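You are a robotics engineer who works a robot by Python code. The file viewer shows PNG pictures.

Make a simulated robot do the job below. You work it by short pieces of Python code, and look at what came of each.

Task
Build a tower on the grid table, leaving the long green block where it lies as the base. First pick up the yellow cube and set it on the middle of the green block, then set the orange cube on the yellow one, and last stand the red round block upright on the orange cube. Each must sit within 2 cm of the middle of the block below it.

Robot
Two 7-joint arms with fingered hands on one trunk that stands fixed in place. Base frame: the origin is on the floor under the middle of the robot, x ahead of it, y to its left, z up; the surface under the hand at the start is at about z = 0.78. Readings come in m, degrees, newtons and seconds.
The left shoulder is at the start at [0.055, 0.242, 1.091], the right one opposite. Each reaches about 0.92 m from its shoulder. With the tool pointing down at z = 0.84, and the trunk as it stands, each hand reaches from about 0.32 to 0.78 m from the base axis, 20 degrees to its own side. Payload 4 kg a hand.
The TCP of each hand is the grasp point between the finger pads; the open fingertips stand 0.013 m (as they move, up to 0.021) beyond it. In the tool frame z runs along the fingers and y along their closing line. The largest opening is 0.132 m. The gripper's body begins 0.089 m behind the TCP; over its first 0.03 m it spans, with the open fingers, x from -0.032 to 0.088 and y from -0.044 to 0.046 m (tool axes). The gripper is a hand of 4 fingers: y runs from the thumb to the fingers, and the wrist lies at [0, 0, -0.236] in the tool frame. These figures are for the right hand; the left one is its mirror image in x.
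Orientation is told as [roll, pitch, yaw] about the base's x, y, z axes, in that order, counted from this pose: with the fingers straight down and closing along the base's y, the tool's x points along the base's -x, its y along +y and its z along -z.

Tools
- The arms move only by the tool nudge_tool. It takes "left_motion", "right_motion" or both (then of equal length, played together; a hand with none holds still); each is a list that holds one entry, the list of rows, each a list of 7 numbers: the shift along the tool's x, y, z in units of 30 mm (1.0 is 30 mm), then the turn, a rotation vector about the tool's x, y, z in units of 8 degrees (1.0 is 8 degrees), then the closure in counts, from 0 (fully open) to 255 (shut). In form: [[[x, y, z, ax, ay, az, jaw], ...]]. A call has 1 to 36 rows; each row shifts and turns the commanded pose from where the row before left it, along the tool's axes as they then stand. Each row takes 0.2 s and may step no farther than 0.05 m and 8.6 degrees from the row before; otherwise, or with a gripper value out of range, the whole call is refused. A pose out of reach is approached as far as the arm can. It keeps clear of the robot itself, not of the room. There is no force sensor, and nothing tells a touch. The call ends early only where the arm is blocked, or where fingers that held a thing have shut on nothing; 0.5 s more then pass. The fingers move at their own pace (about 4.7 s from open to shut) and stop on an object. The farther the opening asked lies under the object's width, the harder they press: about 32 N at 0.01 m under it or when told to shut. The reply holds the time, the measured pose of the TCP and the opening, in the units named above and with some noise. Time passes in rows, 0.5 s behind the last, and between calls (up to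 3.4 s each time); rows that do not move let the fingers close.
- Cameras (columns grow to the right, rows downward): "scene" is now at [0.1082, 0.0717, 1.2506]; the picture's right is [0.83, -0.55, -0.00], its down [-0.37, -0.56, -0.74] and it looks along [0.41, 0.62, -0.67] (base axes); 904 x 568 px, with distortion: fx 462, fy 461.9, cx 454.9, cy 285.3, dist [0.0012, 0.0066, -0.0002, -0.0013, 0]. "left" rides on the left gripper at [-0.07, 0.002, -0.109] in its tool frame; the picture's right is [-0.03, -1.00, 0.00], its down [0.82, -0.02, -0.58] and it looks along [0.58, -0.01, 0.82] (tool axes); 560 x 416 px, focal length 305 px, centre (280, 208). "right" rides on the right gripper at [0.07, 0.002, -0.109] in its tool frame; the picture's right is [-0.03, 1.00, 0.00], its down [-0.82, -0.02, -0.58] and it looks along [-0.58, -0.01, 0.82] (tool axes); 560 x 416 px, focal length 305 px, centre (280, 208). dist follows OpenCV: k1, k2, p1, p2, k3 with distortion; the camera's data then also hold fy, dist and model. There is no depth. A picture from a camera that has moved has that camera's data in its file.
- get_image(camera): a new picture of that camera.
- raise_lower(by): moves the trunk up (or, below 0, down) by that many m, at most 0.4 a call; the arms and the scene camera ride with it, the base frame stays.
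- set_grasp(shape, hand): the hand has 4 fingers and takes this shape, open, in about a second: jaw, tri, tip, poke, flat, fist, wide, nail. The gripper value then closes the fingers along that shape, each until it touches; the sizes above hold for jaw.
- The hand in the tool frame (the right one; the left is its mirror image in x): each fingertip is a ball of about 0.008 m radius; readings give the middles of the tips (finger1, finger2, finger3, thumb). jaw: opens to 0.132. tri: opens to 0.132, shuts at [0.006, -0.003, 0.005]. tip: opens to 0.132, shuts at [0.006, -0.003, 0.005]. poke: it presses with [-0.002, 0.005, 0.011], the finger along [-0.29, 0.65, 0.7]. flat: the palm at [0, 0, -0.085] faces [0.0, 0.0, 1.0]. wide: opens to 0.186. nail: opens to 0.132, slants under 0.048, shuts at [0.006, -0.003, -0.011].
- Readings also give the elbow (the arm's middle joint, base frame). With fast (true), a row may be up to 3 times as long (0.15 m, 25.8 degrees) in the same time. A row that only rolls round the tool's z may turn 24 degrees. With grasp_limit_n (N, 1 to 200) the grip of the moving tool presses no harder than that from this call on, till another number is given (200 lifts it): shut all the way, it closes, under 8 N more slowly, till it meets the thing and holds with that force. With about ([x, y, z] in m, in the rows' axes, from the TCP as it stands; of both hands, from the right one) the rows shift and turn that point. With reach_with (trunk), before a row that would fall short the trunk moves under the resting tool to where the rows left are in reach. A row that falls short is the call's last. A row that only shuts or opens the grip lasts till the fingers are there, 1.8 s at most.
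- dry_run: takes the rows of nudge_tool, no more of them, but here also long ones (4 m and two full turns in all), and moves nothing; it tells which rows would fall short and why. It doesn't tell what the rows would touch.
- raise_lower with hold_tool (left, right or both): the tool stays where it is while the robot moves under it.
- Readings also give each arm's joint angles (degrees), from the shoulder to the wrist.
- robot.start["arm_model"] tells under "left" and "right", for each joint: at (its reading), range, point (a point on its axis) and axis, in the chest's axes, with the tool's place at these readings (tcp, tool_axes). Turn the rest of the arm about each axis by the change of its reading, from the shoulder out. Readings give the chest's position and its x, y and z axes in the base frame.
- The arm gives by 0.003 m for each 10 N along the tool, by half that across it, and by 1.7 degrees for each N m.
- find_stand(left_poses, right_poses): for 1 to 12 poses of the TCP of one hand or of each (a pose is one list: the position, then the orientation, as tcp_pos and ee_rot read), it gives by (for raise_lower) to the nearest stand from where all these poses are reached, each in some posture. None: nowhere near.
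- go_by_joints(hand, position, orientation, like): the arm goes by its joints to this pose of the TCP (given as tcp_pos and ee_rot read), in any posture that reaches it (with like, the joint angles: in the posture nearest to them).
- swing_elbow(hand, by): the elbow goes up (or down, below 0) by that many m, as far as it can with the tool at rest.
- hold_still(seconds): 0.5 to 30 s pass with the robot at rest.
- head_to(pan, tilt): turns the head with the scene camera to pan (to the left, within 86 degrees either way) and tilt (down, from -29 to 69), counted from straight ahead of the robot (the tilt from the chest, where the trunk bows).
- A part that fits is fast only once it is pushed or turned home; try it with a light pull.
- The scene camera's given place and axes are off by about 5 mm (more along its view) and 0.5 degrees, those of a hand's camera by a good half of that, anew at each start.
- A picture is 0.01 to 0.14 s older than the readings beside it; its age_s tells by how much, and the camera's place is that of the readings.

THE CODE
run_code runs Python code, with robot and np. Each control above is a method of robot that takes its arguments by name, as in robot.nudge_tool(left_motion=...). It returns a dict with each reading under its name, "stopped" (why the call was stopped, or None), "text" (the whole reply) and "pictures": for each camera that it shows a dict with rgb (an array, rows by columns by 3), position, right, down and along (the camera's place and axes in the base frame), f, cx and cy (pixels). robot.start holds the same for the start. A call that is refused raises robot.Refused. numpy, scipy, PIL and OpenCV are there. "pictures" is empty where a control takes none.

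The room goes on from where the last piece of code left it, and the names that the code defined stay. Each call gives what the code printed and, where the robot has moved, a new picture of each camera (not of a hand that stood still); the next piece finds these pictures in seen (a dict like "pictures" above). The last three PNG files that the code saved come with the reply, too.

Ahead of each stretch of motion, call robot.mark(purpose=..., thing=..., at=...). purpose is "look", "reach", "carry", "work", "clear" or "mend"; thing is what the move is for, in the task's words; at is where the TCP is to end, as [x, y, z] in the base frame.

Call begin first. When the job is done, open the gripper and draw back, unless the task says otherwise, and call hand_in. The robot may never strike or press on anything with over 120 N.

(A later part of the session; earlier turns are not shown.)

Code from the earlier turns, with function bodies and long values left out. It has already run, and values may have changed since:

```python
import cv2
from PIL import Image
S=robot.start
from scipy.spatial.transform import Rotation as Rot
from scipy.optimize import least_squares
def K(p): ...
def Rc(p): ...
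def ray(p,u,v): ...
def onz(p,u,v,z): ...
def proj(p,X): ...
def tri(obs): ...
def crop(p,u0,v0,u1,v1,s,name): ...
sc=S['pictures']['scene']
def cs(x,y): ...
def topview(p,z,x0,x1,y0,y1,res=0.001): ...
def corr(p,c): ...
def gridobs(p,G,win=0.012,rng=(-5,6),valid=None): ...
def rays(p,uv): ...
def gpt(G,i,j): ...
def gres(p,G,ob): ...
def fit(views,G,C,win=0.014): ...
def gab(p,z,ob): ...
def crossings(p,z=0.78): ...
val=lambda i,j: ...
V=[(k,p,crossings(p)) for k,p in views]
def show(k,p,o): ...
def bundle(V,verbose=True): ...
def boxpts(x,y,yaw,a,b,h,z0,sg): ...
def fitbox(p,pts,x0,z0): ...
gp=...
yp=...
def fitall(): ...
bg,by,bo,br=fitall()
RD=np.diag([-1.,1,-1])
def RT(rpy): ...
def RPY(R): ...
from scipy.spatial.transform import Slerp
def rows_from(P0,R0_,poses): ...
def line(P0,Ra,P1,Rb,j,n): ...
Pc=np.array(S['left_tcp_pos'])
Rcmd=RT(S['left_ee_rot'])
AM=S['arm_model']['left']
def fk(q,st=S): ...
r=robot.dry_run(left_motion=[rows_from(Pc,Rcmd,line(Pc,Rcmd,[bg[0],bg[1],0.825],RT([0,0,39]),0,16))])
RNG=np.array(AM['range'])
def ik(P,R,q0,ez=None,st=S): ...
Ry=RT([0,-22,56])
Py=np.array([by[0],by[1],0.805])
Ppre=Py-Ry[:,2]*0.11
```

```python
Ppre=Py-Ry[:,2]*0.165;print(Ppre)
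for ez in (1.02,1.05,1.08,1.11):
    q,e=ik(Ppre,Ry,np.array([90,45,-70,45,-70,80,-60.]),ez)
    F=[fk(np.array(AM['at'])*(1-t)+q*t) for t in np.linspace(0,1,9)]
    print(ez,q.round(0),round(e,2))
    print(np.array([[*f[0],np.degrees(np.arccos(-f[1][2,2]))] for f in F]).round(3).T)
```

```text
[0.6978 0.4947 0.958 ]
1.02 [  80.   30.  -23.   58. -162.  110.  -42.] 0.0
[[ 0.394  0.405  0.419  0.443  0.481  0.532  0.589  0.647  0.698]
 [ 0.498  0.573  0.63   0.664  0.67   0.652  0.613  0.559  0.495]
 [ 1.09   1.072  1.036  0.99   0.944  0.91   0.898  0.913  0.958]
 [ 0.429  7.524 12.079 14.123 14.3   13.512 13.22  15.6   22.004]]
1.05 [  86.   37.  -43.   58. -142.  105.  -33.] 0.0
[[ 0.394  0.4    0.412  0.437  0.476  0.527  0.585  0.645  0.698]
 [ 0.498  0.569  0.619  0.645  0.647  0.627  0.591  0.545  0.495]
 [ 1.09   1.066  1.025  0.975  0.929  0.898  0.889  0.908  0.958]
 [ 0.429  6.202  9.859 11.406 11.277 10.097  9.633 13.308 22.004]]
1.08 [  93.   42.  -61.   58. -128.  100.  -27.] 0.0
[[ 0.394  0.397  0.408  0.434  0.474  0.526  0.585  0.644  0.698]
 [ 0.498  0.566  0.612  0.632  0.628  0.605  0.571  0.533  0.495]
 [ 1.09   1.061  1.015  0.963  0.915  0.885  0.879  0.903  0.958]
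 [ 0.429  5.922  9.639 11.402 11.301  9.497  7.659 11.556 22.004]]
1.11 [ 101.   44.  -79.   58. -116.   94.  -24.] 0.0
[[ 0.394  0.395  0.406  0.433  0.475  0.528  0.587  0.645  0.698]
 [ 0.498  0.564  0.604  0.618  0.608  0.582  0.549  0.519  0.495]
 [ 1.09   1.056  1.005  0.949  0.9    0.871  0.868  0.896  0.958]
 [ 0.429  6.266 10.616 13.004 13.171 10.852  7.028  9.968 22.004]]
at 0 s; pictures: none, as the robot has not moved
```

```python
def rep(r):
    print('stopped',r['stopped'],'t',r['t'])
    for k in ('left_tcp_pos','left_ee_rot','left_gripper_width','left_fingertips','left_joint angles','left_elbow','chest position'): print(k,r.get(k))
robot.mark(purpose='reach',thing='yellow cube',at=[float(v) for v in Py])
r=robot.set_grasp(shape='tip',hand='left');rep(r)
try:
    r=robot.go_by_joints(hand='left',position=[float(v) for v in Ppre],orientation=[0,-22,56],like=[93,42,-61,58,-128,100,-27]);rep(r)
except robot.Refused as e: print(e)
```

```text
stopped None t 0.9
left_tcp_pos [0.3941, 0.4986, 1.0881]
left_ee_rot [0.0, 0.1, 0.1]
left_gripper_width 0.1318
left_fingertips [[-0.0182, 0.0739, 0.0045], [0.018, 0.074, 0.0056], [0.018, -0.0741, 0.0054], [-0.0183, -0.074, 0.0053]]
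left_joint angles [9.8, 115.9, 14.5, 100.0, -61.1, 100.2, -74.3]
left_elbow [0.077, 0.5583, 1.2526]
chest position [0.0358, 0.0008, 1.0917]
stopped None t 5.8
left_tcp_pos [0.6987, 0.4955, 0.9578]
left_ee_rot [0.0, -22.2, 56.0]
left_gripper_width 0.1318
left_fingertips [[-0.0182, 0.0739, 0.0045], [0.018, 0.074, 0.0056], [0.018, -0.0741, 0.0054], [-0.0183, -0.074, 0.0053]]
left_joint angles [92.8, 42.1, -61.8, 58.1, -127.8, 99.6, -26.8]
left_elbow [0.3378, 0.4618, 1.0819]
chest position [0.0372, -0.0003, 1.0932]
at 6 s; pictures: scene, left
```

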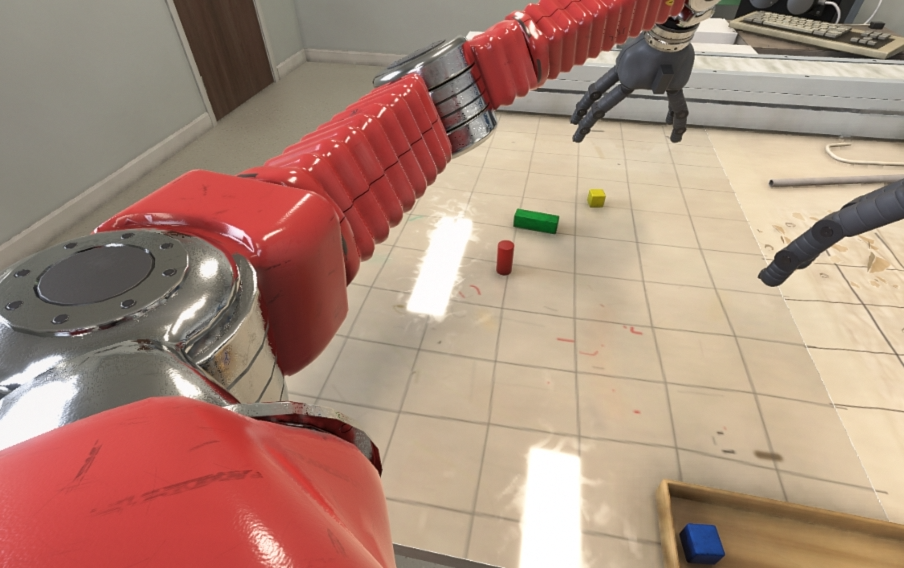

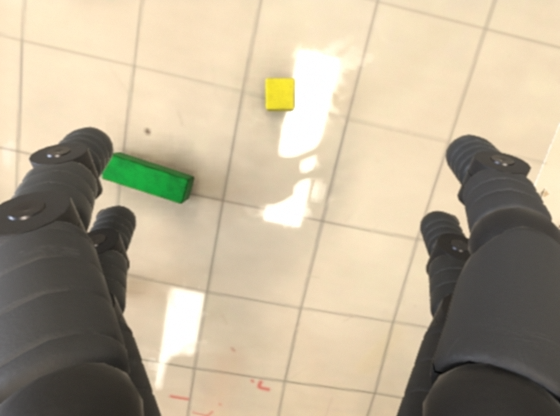

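```python
L1=seen['left'];st=r
V.append(('left',L1,crossings(L1)));show(*V[-1])
zt,C,LM,E=bundle(V)
bg,by,bo,br=fitall()
crop(L1,90,60,310,220,6,'c.png')
print(onz(corr(L1,C['left']),280,94,zt+0.025))
```

```text
n 21 z 0.7803009486470464 0.002195230902432832 med res px 0.0427530768953781 sdP [0.0015 0.0018]
{'scene': array([-0.0035,  0.0026, -0.012 , -0.0004, -0.0051, -0.0017]), 'left': array([ 0.0001, -0.0014, -0.0004,  0.001 ,  0.0006,  0.001 ]), 'right': array([ 0.0018,  0.001 , -0.0003, -0.0012,  0.0031,  0.0006])}
[0.5912 0.5541] 38.9 [0.0232 0.0749 0.0228] rms 0.16
[0.7349 0.5491] 55.9 [0.0237 0.0257 0.0233] rms 0.32
[0.3595 0.7525] -2.3 [0.0244 0.0248 0.0241] rms 0.14
red [0.4708 0.4904 0.0501] dia 0.02426901672947623
[0.7332 0.5476 0.8053]
at 6 s; pictures: left_g.png, c.png
```

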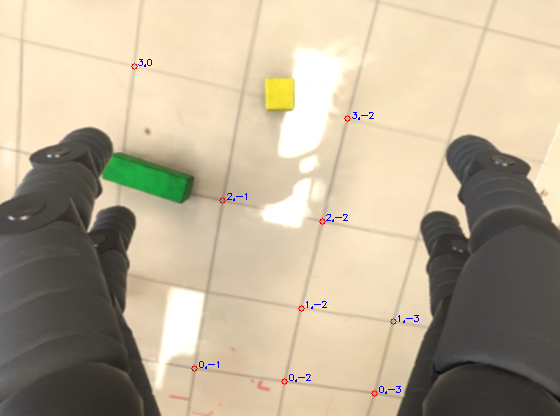

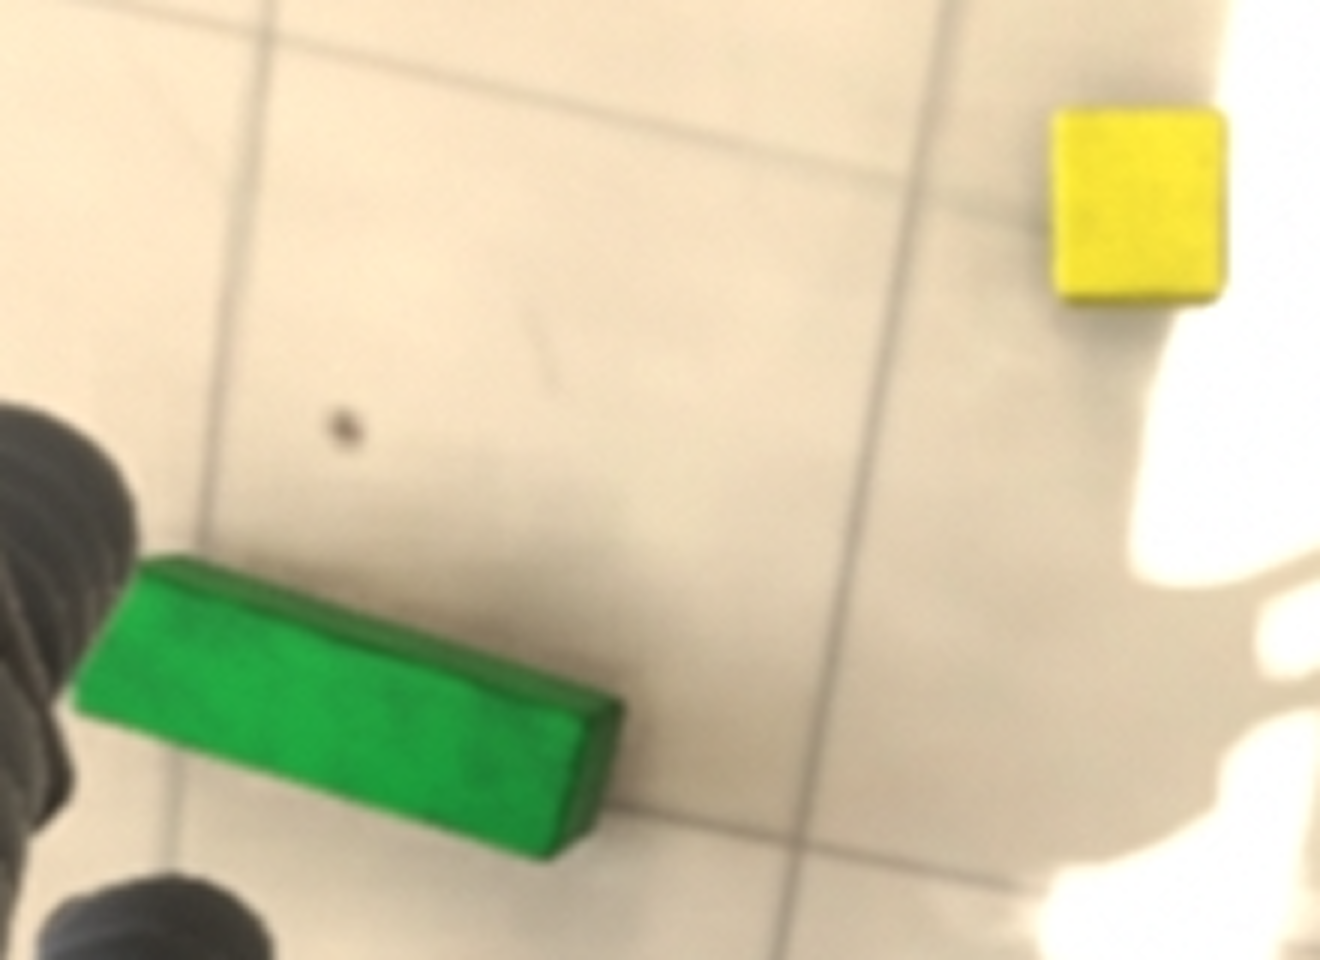

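```python
def cz(u0,v0,s): return lambda x,y:(u0+(x+.5)/s-.5,v0+(y+.5)/s-.5)
c1=cz(90,60,6);q1=corr(L1,C['left']+E[3]);q0=corr(sc,C['scene']+E[0])
gp1={(1,1,1):c1(139,563),(1,-1,1):c1(587,716),(-1,-1,1):c1(546,863),(-1,1,1):c1(70,706),(1,1,0):c1(185,555),(1,-1,0):c1(626,700),(-1,-1,0):c1(590,834)}
yp1={(1,1,1):c1(1052,106),(1,-1,1):c1(1227,107),(-1,-1,1):c1(1222,291),(-1,1,1):c1(1055,294)}
def fitbox2(obs,x0,z0):
    s=least_squares(lambda x:np.concatenate([(proj(p,boxpts(*x,z0,list(pts)))-np.array(list(pts.values()))).ravel() for p,pts in obs]),x0,x_scale=[.001,.001,.05,.001,.001,.001])
    print(s.x[:2],np.degrees(s.x[2]).round(1),s.x[3:],'rms',np.sqrt((s.fun**2).mean()).round(2));return s.x
bg=fitbox2([(q0,gp),(q1,gp1)],bg,zt);by=fitbox2([(q0,yp),(q1,yp1)],by,zt)
Pc=Ppre.copy();Rcmd=Ry.copy()
off=np.array([-0.008,-0.002,0.008])
Pg=np.array([by[0],by[1],zt+0.016])-Ry@off;print(Pg)
print(robot.dry_run(left_motion=[rows_from(Pc,Rcmd,line(Pc,Rcmd,Pg,Ry,150,8))])['text'])
```

```text
[0.5898 0.5525] 37.9 [0.0236 0.0731 0.0233] rms 1.02
[0.7333 0.5485] 57.0 [0.0251 0.0249 0.0242] rms 0.42
[0.7259 0.5409 0.8007]
every row is in reach
left fingertips at the last pose, as now bent (base frame): [[0.675, 0.598, 0.803], [0.656, 0.57, 0.789], [0.779, 0.487, 0.789], [0.798, 0.515, 0.803]]
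at 6 s; pictures: scene
```

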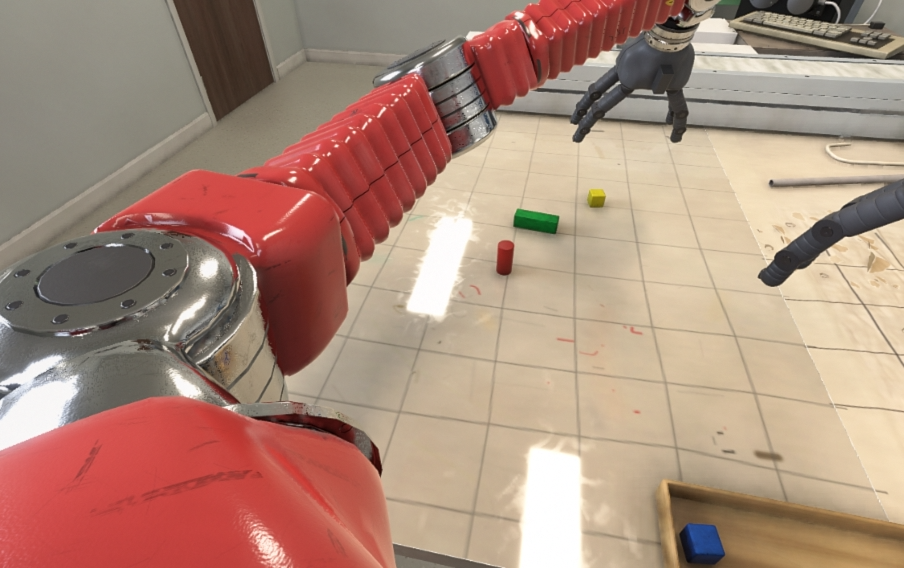

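```python
def ease(t): return t*t*(3-2*t)
def seg(P0,Ra,P1,Rb,j,n):
    sl=Slerp([0,1],Rot.from_matrix([Ra,Rb]))
    return [(np.array(P0)+(np.array(P1)-P0)*t,sl(t).as_matrix(),j) for t in ease(np.arange(1,n+1)/n)]
def go(poses,**kw):
    global Pc,Rcmd,st
    r=robot.nudge_tool(left_motion=[rows_from(Pc,Rcmd,poses)],**kw)
    Pc,Rcmd=np.array(poses[-1][0]),poses[-1][1];st=r
    print('cmd',Pc,RPY(Rcmd));rep(r);return r
r=go(seg(Pc,Rcmd,Pg-Ry[:,2]*0.04,Ry,160,13))
```

```text
cmd [0.7175 0.5285 0.8378] [  0. -22.  56.]
stopped None t 8.7
left_tcp_pos [0.7163, 0.5286, 0.8382]
left_ee_rot [0.1, -22.2, 56.0]
left_gripper_width 0.0488
left_fingertips [[-0.0184, 0.0327, 0.005], [0.0186, 0.0324, 0.005], [0.0174, -0.0316, 0.0046], [-0.0172, -0.0328, 0.0049]]
left_joint angles [84.3, 39.9, -63.7, 47.1, -128.7, 84.3, -30.0]
left_elbow [0.3391, 0.4476, 1.039]
chest position [0.0372, -0.0002, 1.0932]
at 9 s; pictures: scene, left
```

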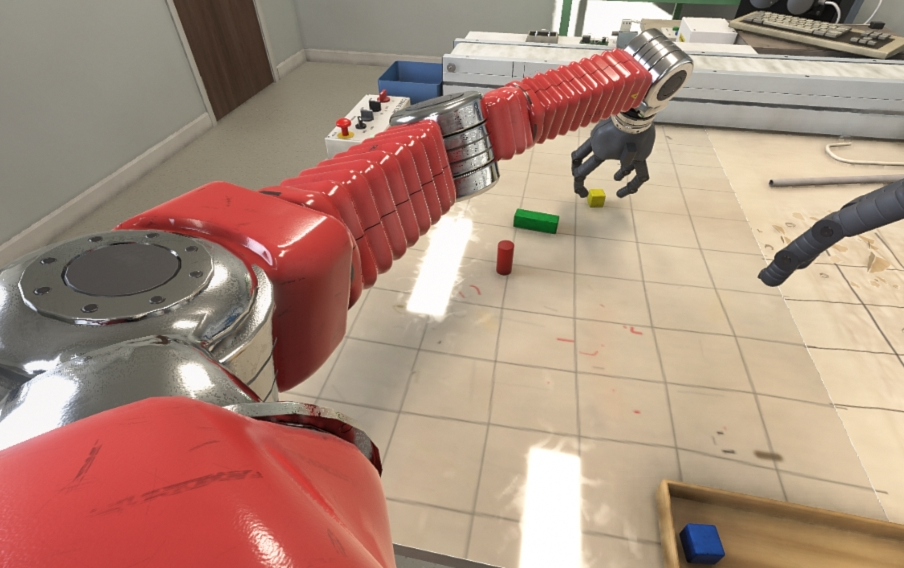

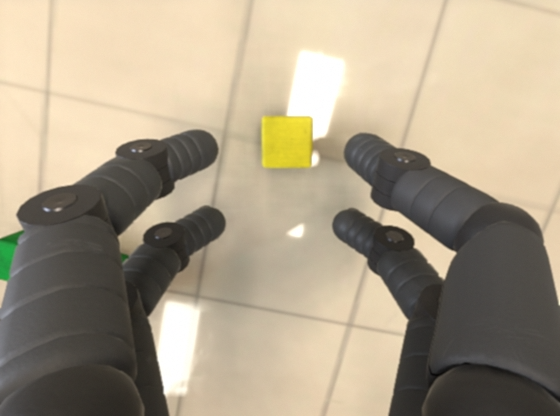

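```python
L2=seen['left'];st2=st
V.append(('left',L2,crossings(L2)));print(V[-1][2])
zt,C,LM,E=bundle(V)
q2=corr(L2,C['left']+E[4])
def overlay(p,u0,v0,u1,v1,s,name,boxes=(),balls=()):
    c=cv2.resize(p['rgb'][v0:v1,u0:u1],None,fx=s,fy=s,interpolation=cv2.INTER_CUBIC)
    T=lambda uv:tuple(int(round(a)) for a in ((uv[0]-u0+.5)*s-.5,(uv[1]-v0+.5)*s-.5))
    for b,z0 in boxes:
        sg=[(1,1,0),(1,-1,0),(-1,-1,0),(-1,1,0),(1,1,1),(1,-1,1),(-1,-1,1),(-1,1,1)]
        uv=proj(p,boxpts(*b,z0,sg))
        for i in range(4):
            for a,bb in((i,(i+1)%4),(4+i,4+(i+1)%4),(i,i+4)): cv2.line(c,T(uv[a]),T(uv[bb]),(0,0,255),1,cv2.LINE_AA)
    for X in balls:
        d=X-p['position'];d/=np.linalg.norm(d);a=np.cross(d,[0,0.3,1]);a/=np.linalg.norm(a);b=np.cross(d,a);t=np.linspace(0,6.283,40)[:,None]
        cv2.polylines(c,[np.array([T(u) for u in proj(p,X+0.008*(np.cos(t)*a+np.sin(t)*b))])],True,(0,255,255),1,cv2.LINE_AA)
    Image.fromarray(c).save(name)
def tips(s): return np.array(s['left_tcp_pos'])+np.array(s['left_fingertips'])@RT(s['left_ee_rot']).T
overlay(q2,160,90,400,260,5,'c.png',[(by,zt)],tips(st))
print(onz(q2,287.3,141.6,zt+0.0248),tri([(q2,287.3,141.6),(corr(L1,C['left']+E[3]),*c1(1139,200)),(corr(sc,C['scene']+E[0]),*cs(1286,112))]))
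off=np.array([0.018,0.0003,0.005])
Ry=RT([0,-29,56.5])
Pg=np.array([by[0],by[1],zt+0.015])-Ry@off;print(Pg)
print(robot.dry_run(left_motion=[rows_from(Pc,Rcmd,line(Pc,Rcmd,Pg,Ry,160,6))])['text'])
```

```text
{(2, -2): array([349.0962, 324.4594]), (3, 0): array([46.6281, 91.9295])}
n 21 z 0.7819651467903765 0.0019847469084212786 med res px 0.04203574280202761 sdP [0.0015 0.0016]
{'scene': array([-0.0039,  0.0015, -0.011 , -0.0003, -0.0045, -0.0017]), 'left': array([ 0.0003, -0.0019, -0.0006, -0.001 , -0.0001,  0.0013]), 'right': array([ 0.0024,  0.0012, -0.0006, -0.0016,  0.0041,  0.001 ])}
[0.7328 0.5477 0.8068] (array([0.7326, 0.548 , 0.8064]), [array([-0.7096, -0.3636]), array([0.1068, 0.1226]), array([0.1561, 0.0089])])
[0.741  0.5594 0.8101]
every row is in reach
left fingertips at the last pose, as now bent (base frame): [[0.725, 0.592, 0.815], [0.707, 0.566, 0.797], [0.761, 0.531, 0.797], [0.779, 0.556, 0.815]]
at 9 s; pictures: scene, c.png
```

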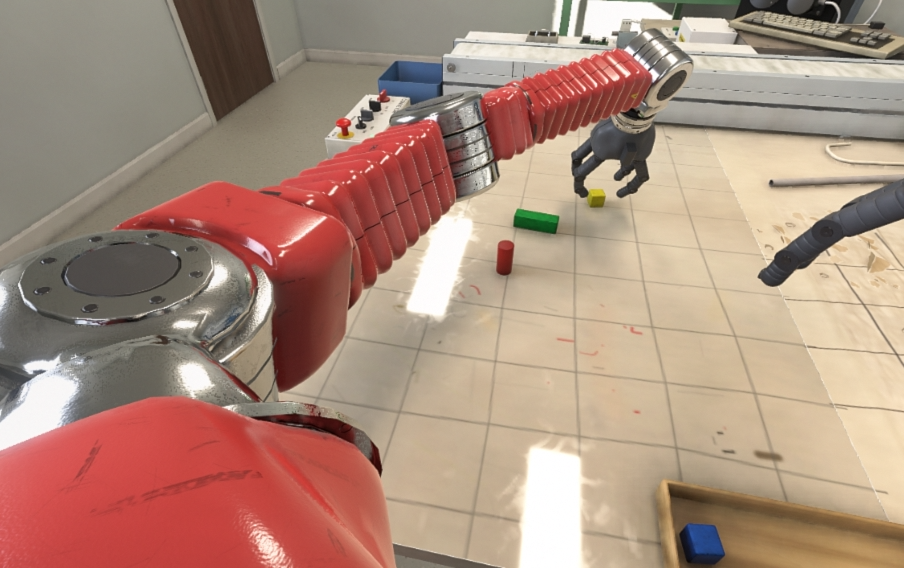

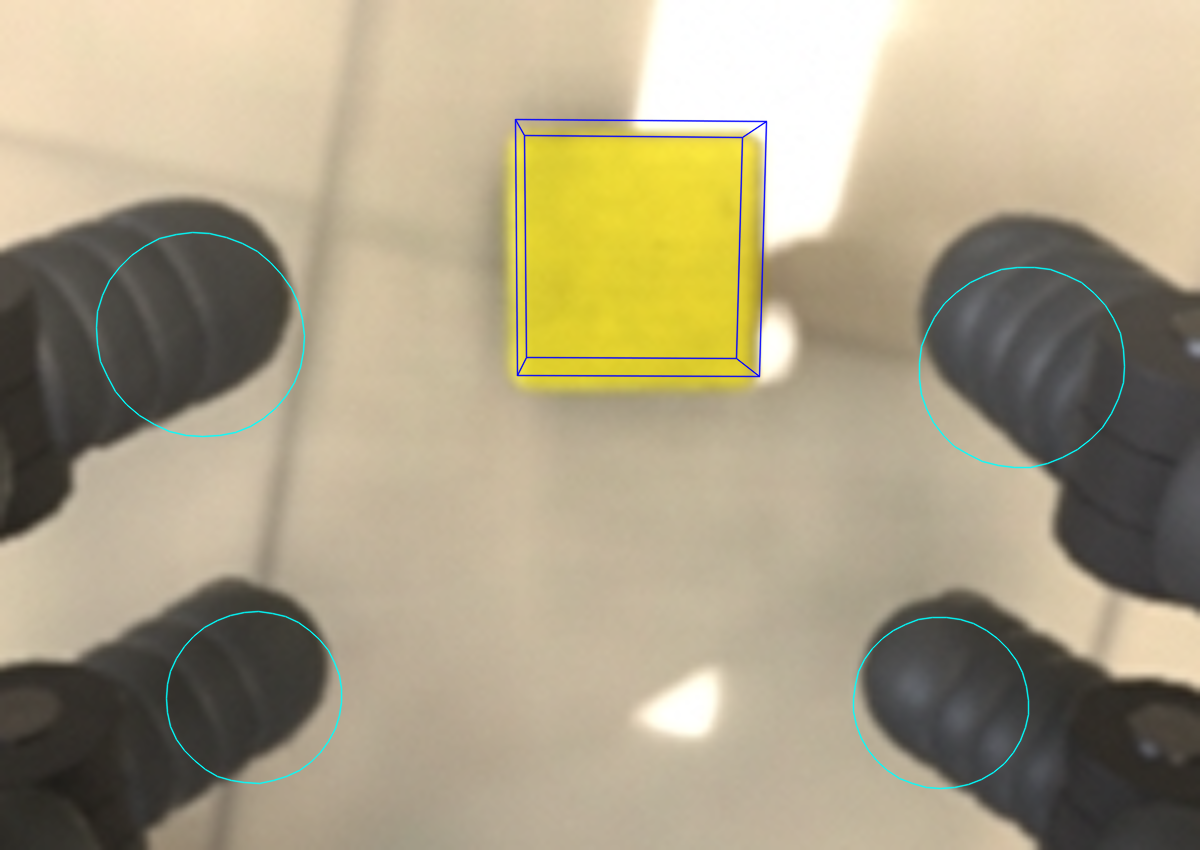

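```python
zt=0.7815
Yc=np.array([0.732,0.547,zt+0.015])
Pg=Yc-Ry@off
robot.mark(purpose='reach',thing='yellow cube',at=[float(v) for v in Pg])
r=go(seg(Pc,Rcmd,Pg,Ry,178,6))
p=robot.get_image(camera='left')['pictures']['left']
by[:2]=Yc[:2]
overlay(p,160,110,400,280,5,'c.png',[(by,zt)],tips(st))
print(tips(st))
p=robot.get_image(camera='scene')['pictures']['scene']
overlay(corr(p,C['scene']),550,150,660,230,10,'d.png',[(by,zt)],tips(st))
```

```text
cmd [0.7396 0.5579 0.8096] [ -0.  -29.   56.5]
stopped None t 10.3
left_tcp_pos [0.7383, 0.5581, 0.8112]
left_ee_rot [0.0, -29.1, 56.4]
left_gripper_width 0.0404
left_fingertips [[-0.0179, 0.0281, 0.0045], [0.0177, 0.0286, 0.0052], [0.0187, -0.0279, 0.006], [-0.018, -0.0283, 0.0048]]
left_joint angles [83.2, 36.6, -66.2, 38.6, -133.8, 74.3, -30.5]
left_elbow [0.3494, 0.4302, 1.028]
chest position [0.0373, -0.0002, 1.0932]
[[0.7248 0.5885 0.816 ]
 [0.7073 0.5632 0.798 ]
 [0.7541 0.5315 0.7969]
 [0.7719 0.5575 0.8158]]
at 10 s; pictures: scene, left, c.png, d.png
```

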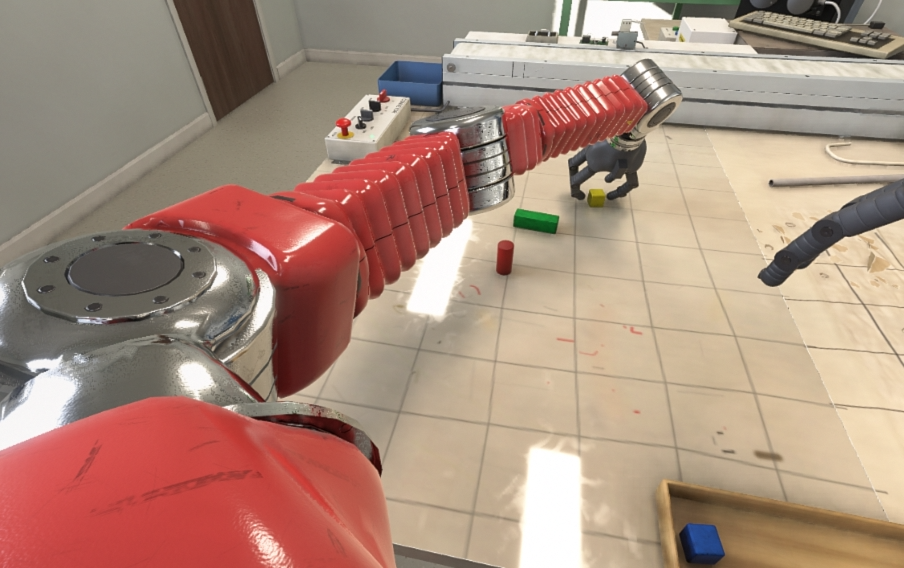

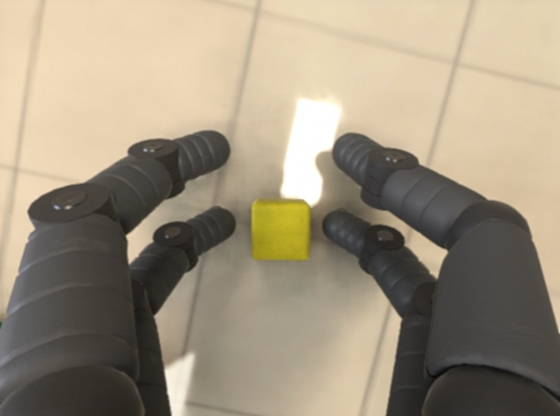

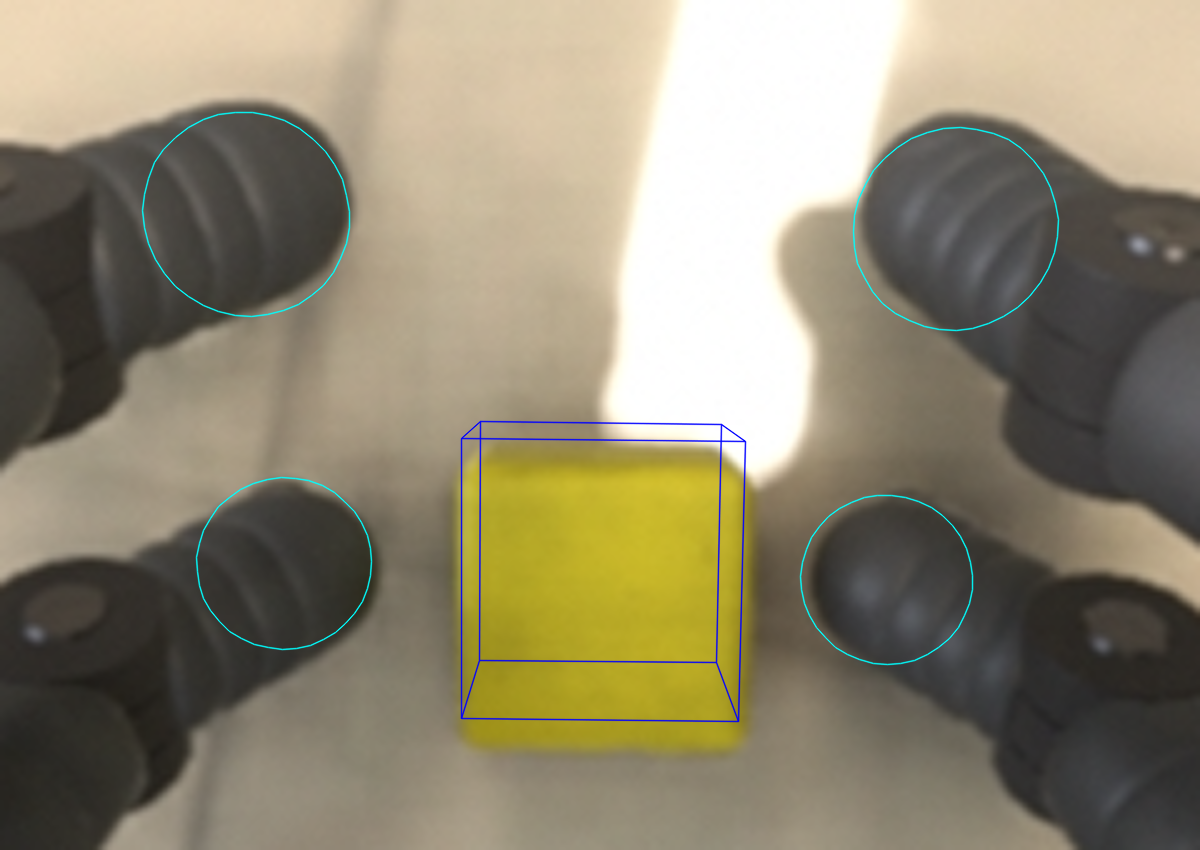

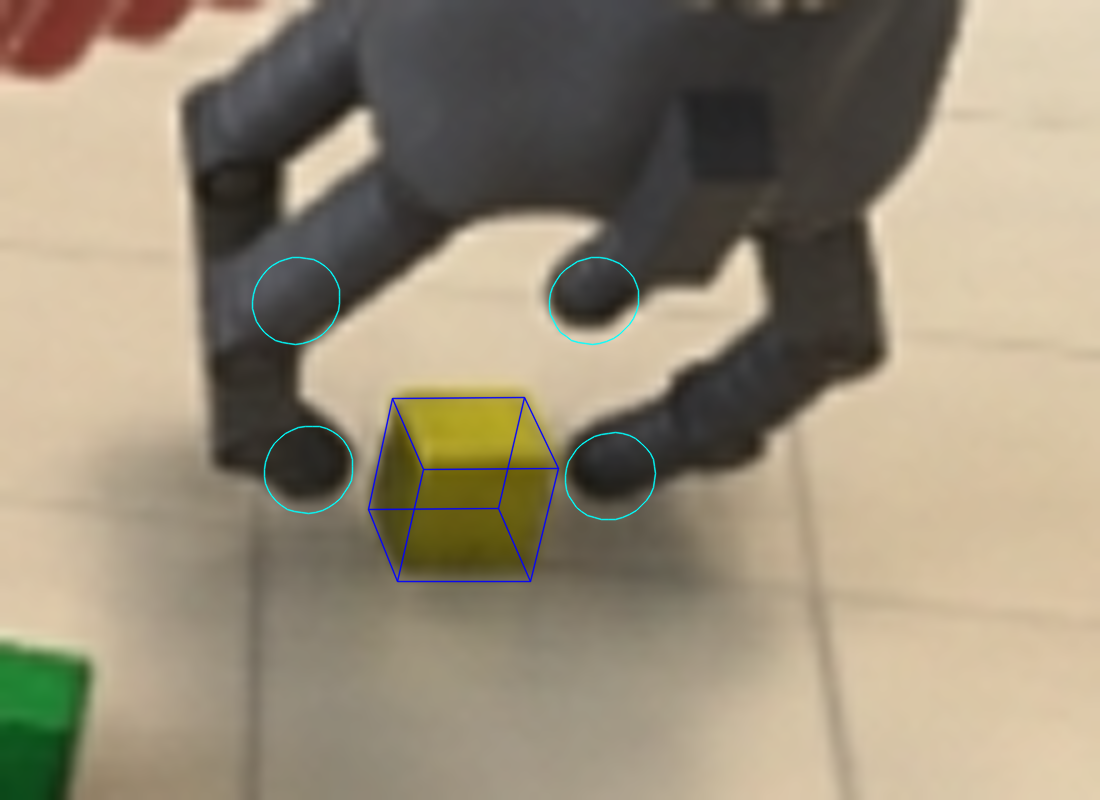

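```python
L3=seen['left'];st3=st
r=go([(Pc,Rcmd,225)],grasp_limit_n=12)
print(r['text'])
p=robot.get_image(camera='left')['pictures']['left']
overlay(p,160,110,400,280,5,'c.png',[(by,zt)],tips(st))
```

```text
cmd [0.7396 0.5579 0.8096] [ -0.  -29.   56.5]
stopped None t 12.0
left_tcp_pos [0.7381, 0.5583, 0.8112]
left_ee_rot [0.0, -29.1, 56.4]
left_gripper_width 0.0172
left_fingertips [[-0.0189, 0.0111, 0.0047], [0.0181, 0.0194, 0.0064], [0.0179, -0.019, 0.0062], [-0.0179, -0.0126, 0.0039]]
left_joint angles [83.2, 36.7, -66.2, 38.7, -133.8, 74.3, -30.4]
left_elbow [0.3494, 0.4302, 1.028]
chest position [0.0372, -0.0003, 1.0932]
t: 12.0
left_tcp_pos: [0.7381, 0.5583, 0.8112]
left_ee_rot: [0.0, -29.1, 56.4]
left_gripper_width: 0.0172
left_shape: tip
left_fingertips: [[-0.0189, 0.0111, 0.0047], [0.0181, 0.0194, 0.0064], [0.0179, -0.019, 0.0062], [-0.0179, -0.0126, 0.0039]]
left_joint angles: [83.2, 36.7, -66.2, 38.7, -133.8, 74.3, -30.4]
left_elbow: [0.3494, 0.4302, 1.028]
right_tcp_pos: [0.4645, 0.0788, 1.0281]
right_ee_rot: [0.0, 0.1, 0.1]
right_gripper_width: 0.1321
right_shape: jaw
right_fingertips: [[0.0177, 0.0738, 0.0049], [-0.0185, 0.0743, 0.005], [-0.0176, -0.0741, 0.0048], [0.0178, -0.0732, 0.0055]]
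right_joint angles: [106.0, 1.5, -71.2, 83.6, 96.5, -109.7, -5.4]
right_elbow: [0.4039, -0.2232, 1.1516]
left joints allow a turn about the tool's z of: [140.0, -210.0]
trunk travel left (down, up): [-0.319, 0.436]
chest position: [0.0372, -0.0003, 1.0932]
chest axes: [[0.9907, 0.0, -0.1364], [0.0, 1.0, -0.0001], [0.1364, 0.0001, 0.9907]]
head pan, tilt: [56.3, 42.3]
at 12 s; pictures: scene, left, c.png
```

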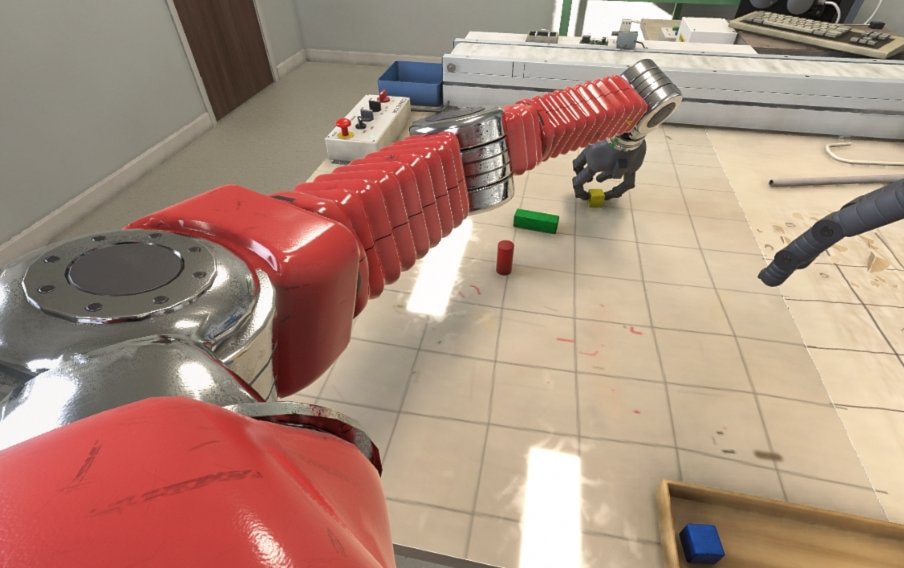

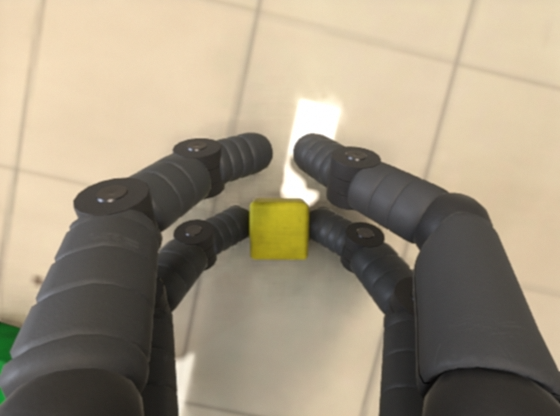

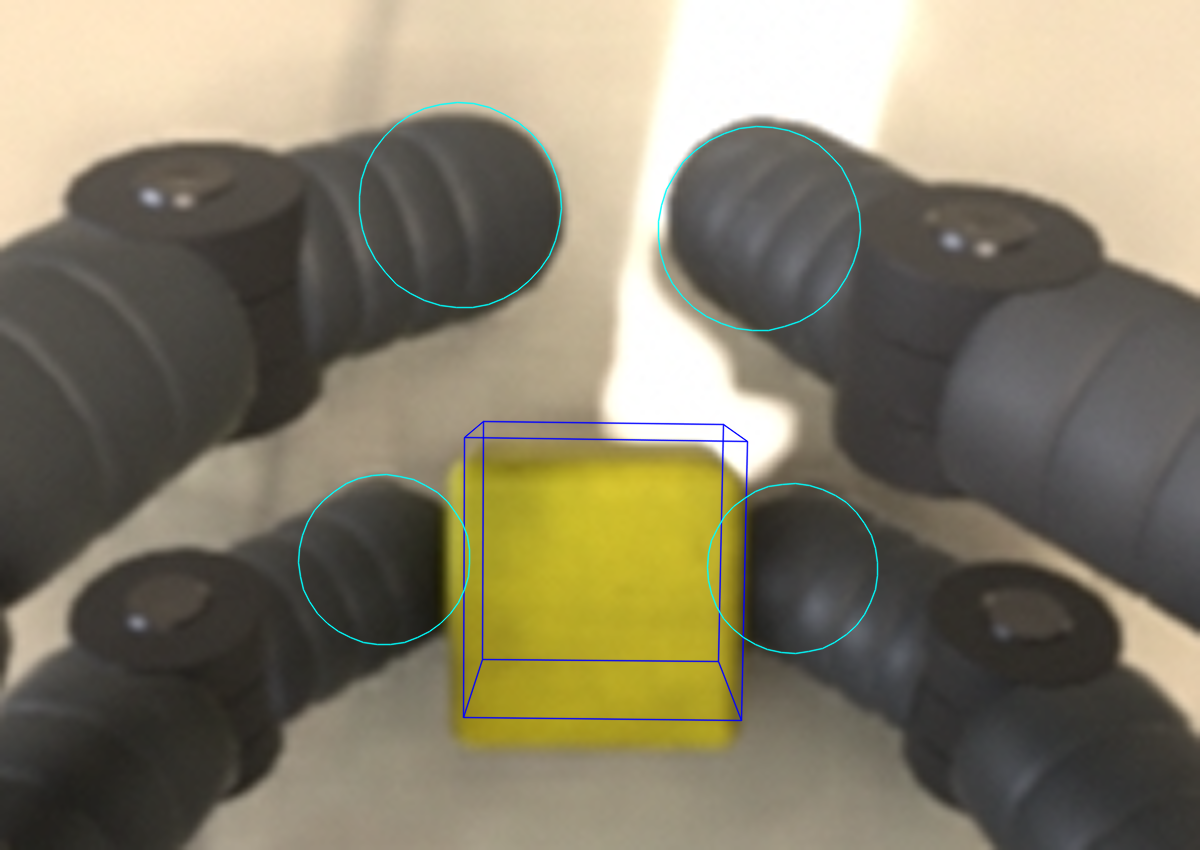

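```python
L4=seen['left'];st4=st;Pg_y=Pg.copy()
def arc(P0,Ra,P1,Rb,j,n,h0,h1,r0=0.1,r1=0.9):
    P0=np.array(P0);P1=np.array(P1);A=P0+h0;B=P1+h1
    sl=Slerp([0,1],Rot.from_matrix([Ra,Rb]));out=[]
    for u in np.arange(1,n+1)/n:
        t=0.5*u+0.5*ease(u)
        out.append(((1-t)**3*P0+3*(1-t)**2*t*A+3*(1-t)*t*t*B+t**3*P1,sl(ease(np.clip((u-r0)/(r1-r0),0,1))).as_matrix(),j))
    return out
Z=np.array([0,0,1.])
Gc=np.array([0.588,0.550]);Rt=RT([0,-29,38.3])
Pp=np.r_[Gc,zt+0.025+0.015]-Rt@(off+[0.001,0,0])
poses=arc(Pc,Rcmd,Pp+Z*0.015,Rt,225,13,Z*0.07,Z*0.04)
print(robot.dry_run(left_motion=[rows_from(Pc,Rcmd,poses)])['text'])
robot.mark(purpose='carry',thing='yellow cube',at=[float(v) for v in Pp])
r=go(poses)
p=robot.get_image(camera='left')['pictures']['left']
bg=np.array([*Gc,np.radians(38.3),.025,.075,.025])
overlay(p,160,130,400,300,5,'c.png',[(bg,zt)],tips(st))
p=robot.get_image(camera='scene')['pictures']['scene']
overlay(corr(p,C['scene']),485,165,595,245,10,'d.png',[(bg,zt)],tips(st))
```

```text
every row is in reach
left fingertips at the last pose, as now bent (base frame): [[0.606, 0.579, 0.856], [0.578, 0.566, 0.836], [0.601, 0.536, 0.836], [0.622, 0.559, 0.856]]
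cmd [0.5993 0.5586 0.8501] [  0.  -29.   38.3]
stopped None t 15.1
left_tcp_pos [0.6015, 0.5594, 0.8504]
left_ee_rot [0.3, -29.0, 38.4]
left_gripper_width 0.0158
left_fingertips [[-0.0178, 0.0158, 0.0052], [0.0185, 0.0179, 0.0061], [0.018, -0.018, 0.0059], [-0.0185, -0.015, 0.0052]]
left_joint angles [72.8, 70.4, -63.1, 92.0, -123.0, 78.3, -30.3]
left_elbow [0.1954, 0.5664, 1.0458]
chest position [0.037, -0.0002, 1.0932]
at 15 s; pictures: scene, left, c.png, d.png
```

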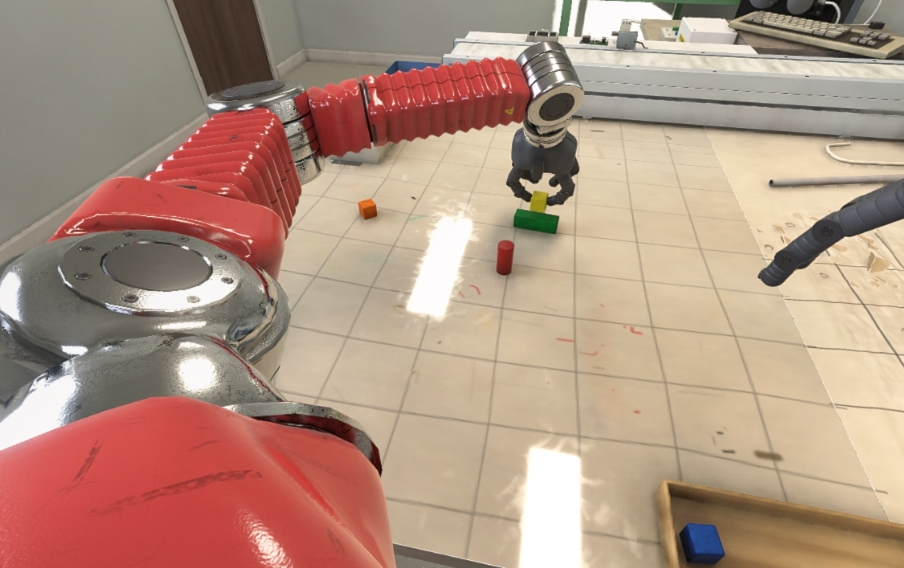

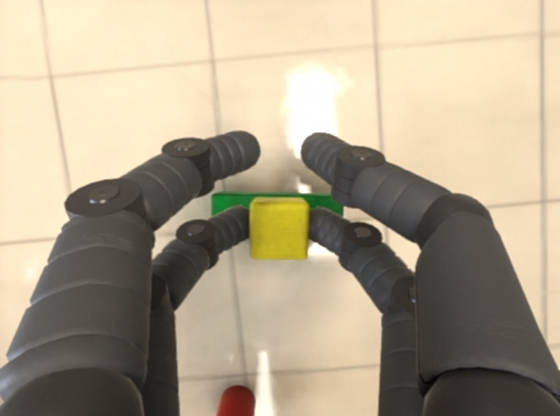

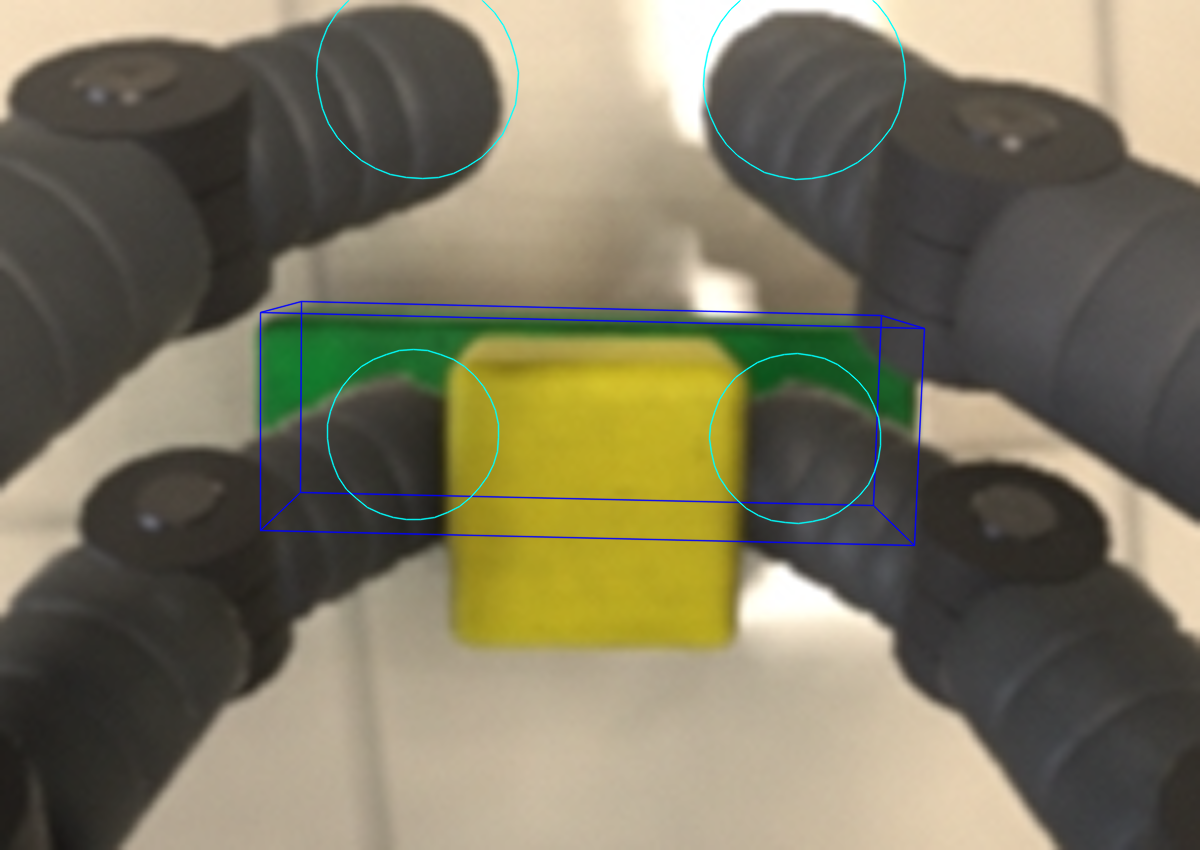

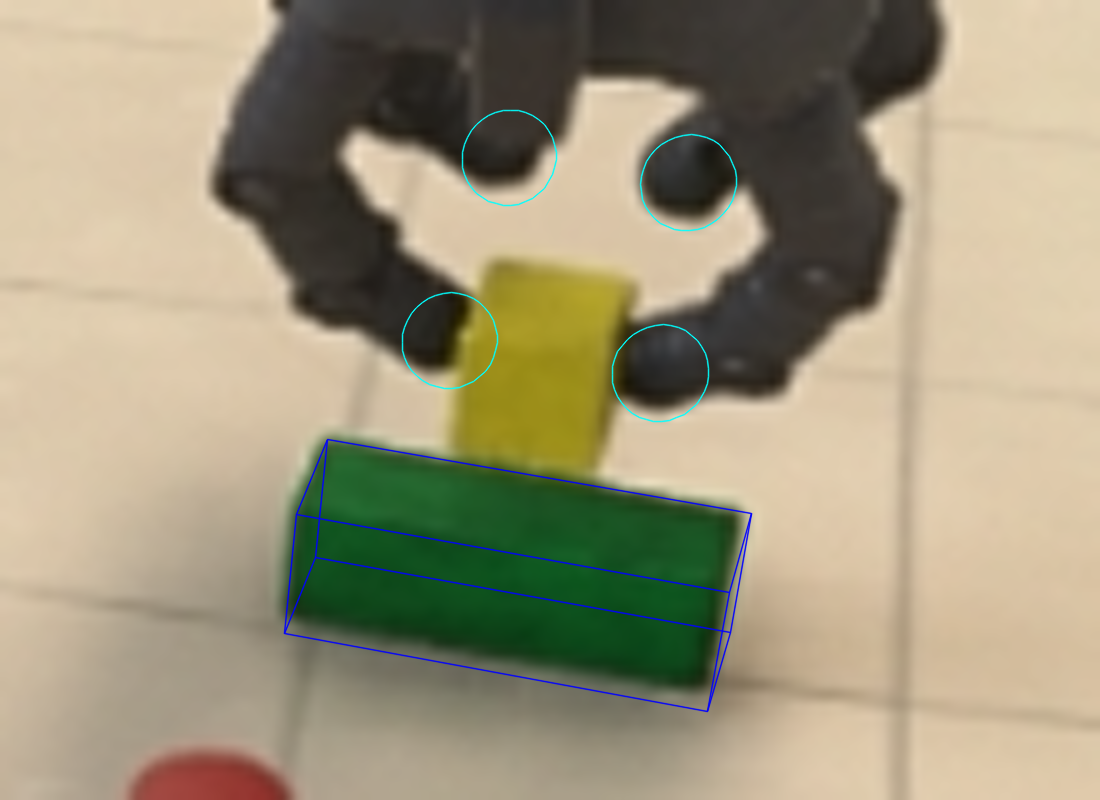

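```python
L5=robot.get_image(camera='left')['pictures']['left'];st5=st
c5=cz(160,130,5);c3=cz(160,110,5)
ux=np.array([np.cos(np.radians(38.3)),np.sin(np.radians(38.3)),0]);uy=np.cross(Z,ux)
zy=zt+0.025+(st5['left_tcp_pos'][2]-st4['left_tcp_pos'][2])
Y=np.array([onz(L5,*c5(*a),zy) for a in((446,360),(750,363),(738,648),(452,646))]);print(Y.mean(0),np.linalg.norm(Y-np.roll(Y,1,0),axis=1))
Y3=np.array([onz(L3,*c3(*a),zt+.025) for a in((453,462),(760,465),(747,751),(461,750))]);print(Y3.mean(0),np.linalg.norm(Y3-np.roll(Y3,1,0),axis=1))
Gq=np.array([onz(L5,*c5(257,380),zt+.025),onz(L5,*c5(916,400),zt+.025),onz(L5,*c5(400,317),zt+.001),onz(L5,*c5(780,326),zt+.001),onz(L5,*c5(400,327),zt+.025)])
print((Gq-np.r_[Gc,0])@np.c_[ux,uy],(Y.mean(0)-np.r_[Gc,0])@np.c_[ux,uy])
print(L5['position'],Pc+Rcmd@[-0.07,0.002,-0.109])
```

```text
[0.587  0.5487 0.8457] [0.0256 0.0266 0.0256 0.0255]
[0.7311 0.5449 0.8065] [0.0258 0.0268 0.0256 0.0255]
[[ 0.0047  0.0379]
 [ 0.0042 -0.037 ]
 [ 0.0108  0.0246]
 [ 0.0108 -0.0243]
 [ 0.0111  0.0218]] [-0.0016 -0.0004]
[0.6052 0.5653 0.9786] [0.6047 0.5653 0.9794]
at 15 s; pictures: none, as the robot has not moved
```

```python
Pp=Pc-Z*0.015
robot.mark(purpose='carry',thing='yellow cube',at=[float(v) for v in Pp])
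r=go(seg(Pc,Rcmd,Pp,Rt,225,4))
print('height over the pick',r['left_tcp_pos'][2]-st4['left_tcp_pos'][2])
st6=r
if r['stopped'] is None and r['left_tcp_pos'][2]-st4['left_tcp_pos'][2]<0.0262:
    robot.mark(purpose='clear',thing='yellow cube',at=[float(v) for v in Pp])
    r=go([(Pc,Rcmd,160)])
p=robot.get_image(camera='left')['pictures']['left'];L6=p
overlay(p,160,130,400,300,5,'c.png')
p=robot.get_image(camera='scene')['pictures']['scene']
overlay(corr(p,C['scene']),485,165,595,245,10,'d.png')
```

```text
cmd [0.5993 0.5586 0.8351] [  0.  -29.   38.3]
stopped None t 16.4
left_tcp_pos [0.5995, 0.5592, 0.8358]
left_ee_rot [0.3, -29.0, 38.3]
left_gripper_width 0.0158
left_fingertips [[-0.0178, 0.0158, 0.0052], [0.0185, 0.0179, 0.0061], [0.018, -0.018, 0.0059], [-0.0185, -0.015, 0.0052]]
left_joint angles [71.4, 70.3, -63.6, 91.7, -123.7, 76.6, -29.6]
left_elbow [0.195, 0.5664, 1.0391]
chest position [0.0371, -0.0003, 1.0932]
height over the pick 0.024599999999999955
cmd [0.5993 0.5586 0.8351] [  0.  -29.   38.3]
stopped None t 17.8
left_tcp_pos [0.5995, 0.5592, 0.8361]
left_ee_rot [0.2, -29.0, 38.3]
left_gripper_width 0.0484
left_fingertips [[-0.018, 0.0314, 0.0045], [0.0171, 0.0309, 0.0047], [0.0179, -0.0307, 0.0054], [-0.0179, -0.0339, 0.005]]
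left_joint angles [71.4, 70.3, -63.6, 91.7, -123.6, 76.6, -29.6]
left_elbow [0.1919, 0.565, 1.0385]
chest position [0.037, -0.0002, 1.0932]
at 18 s; pictures: scene, left, c.png, d.png
```

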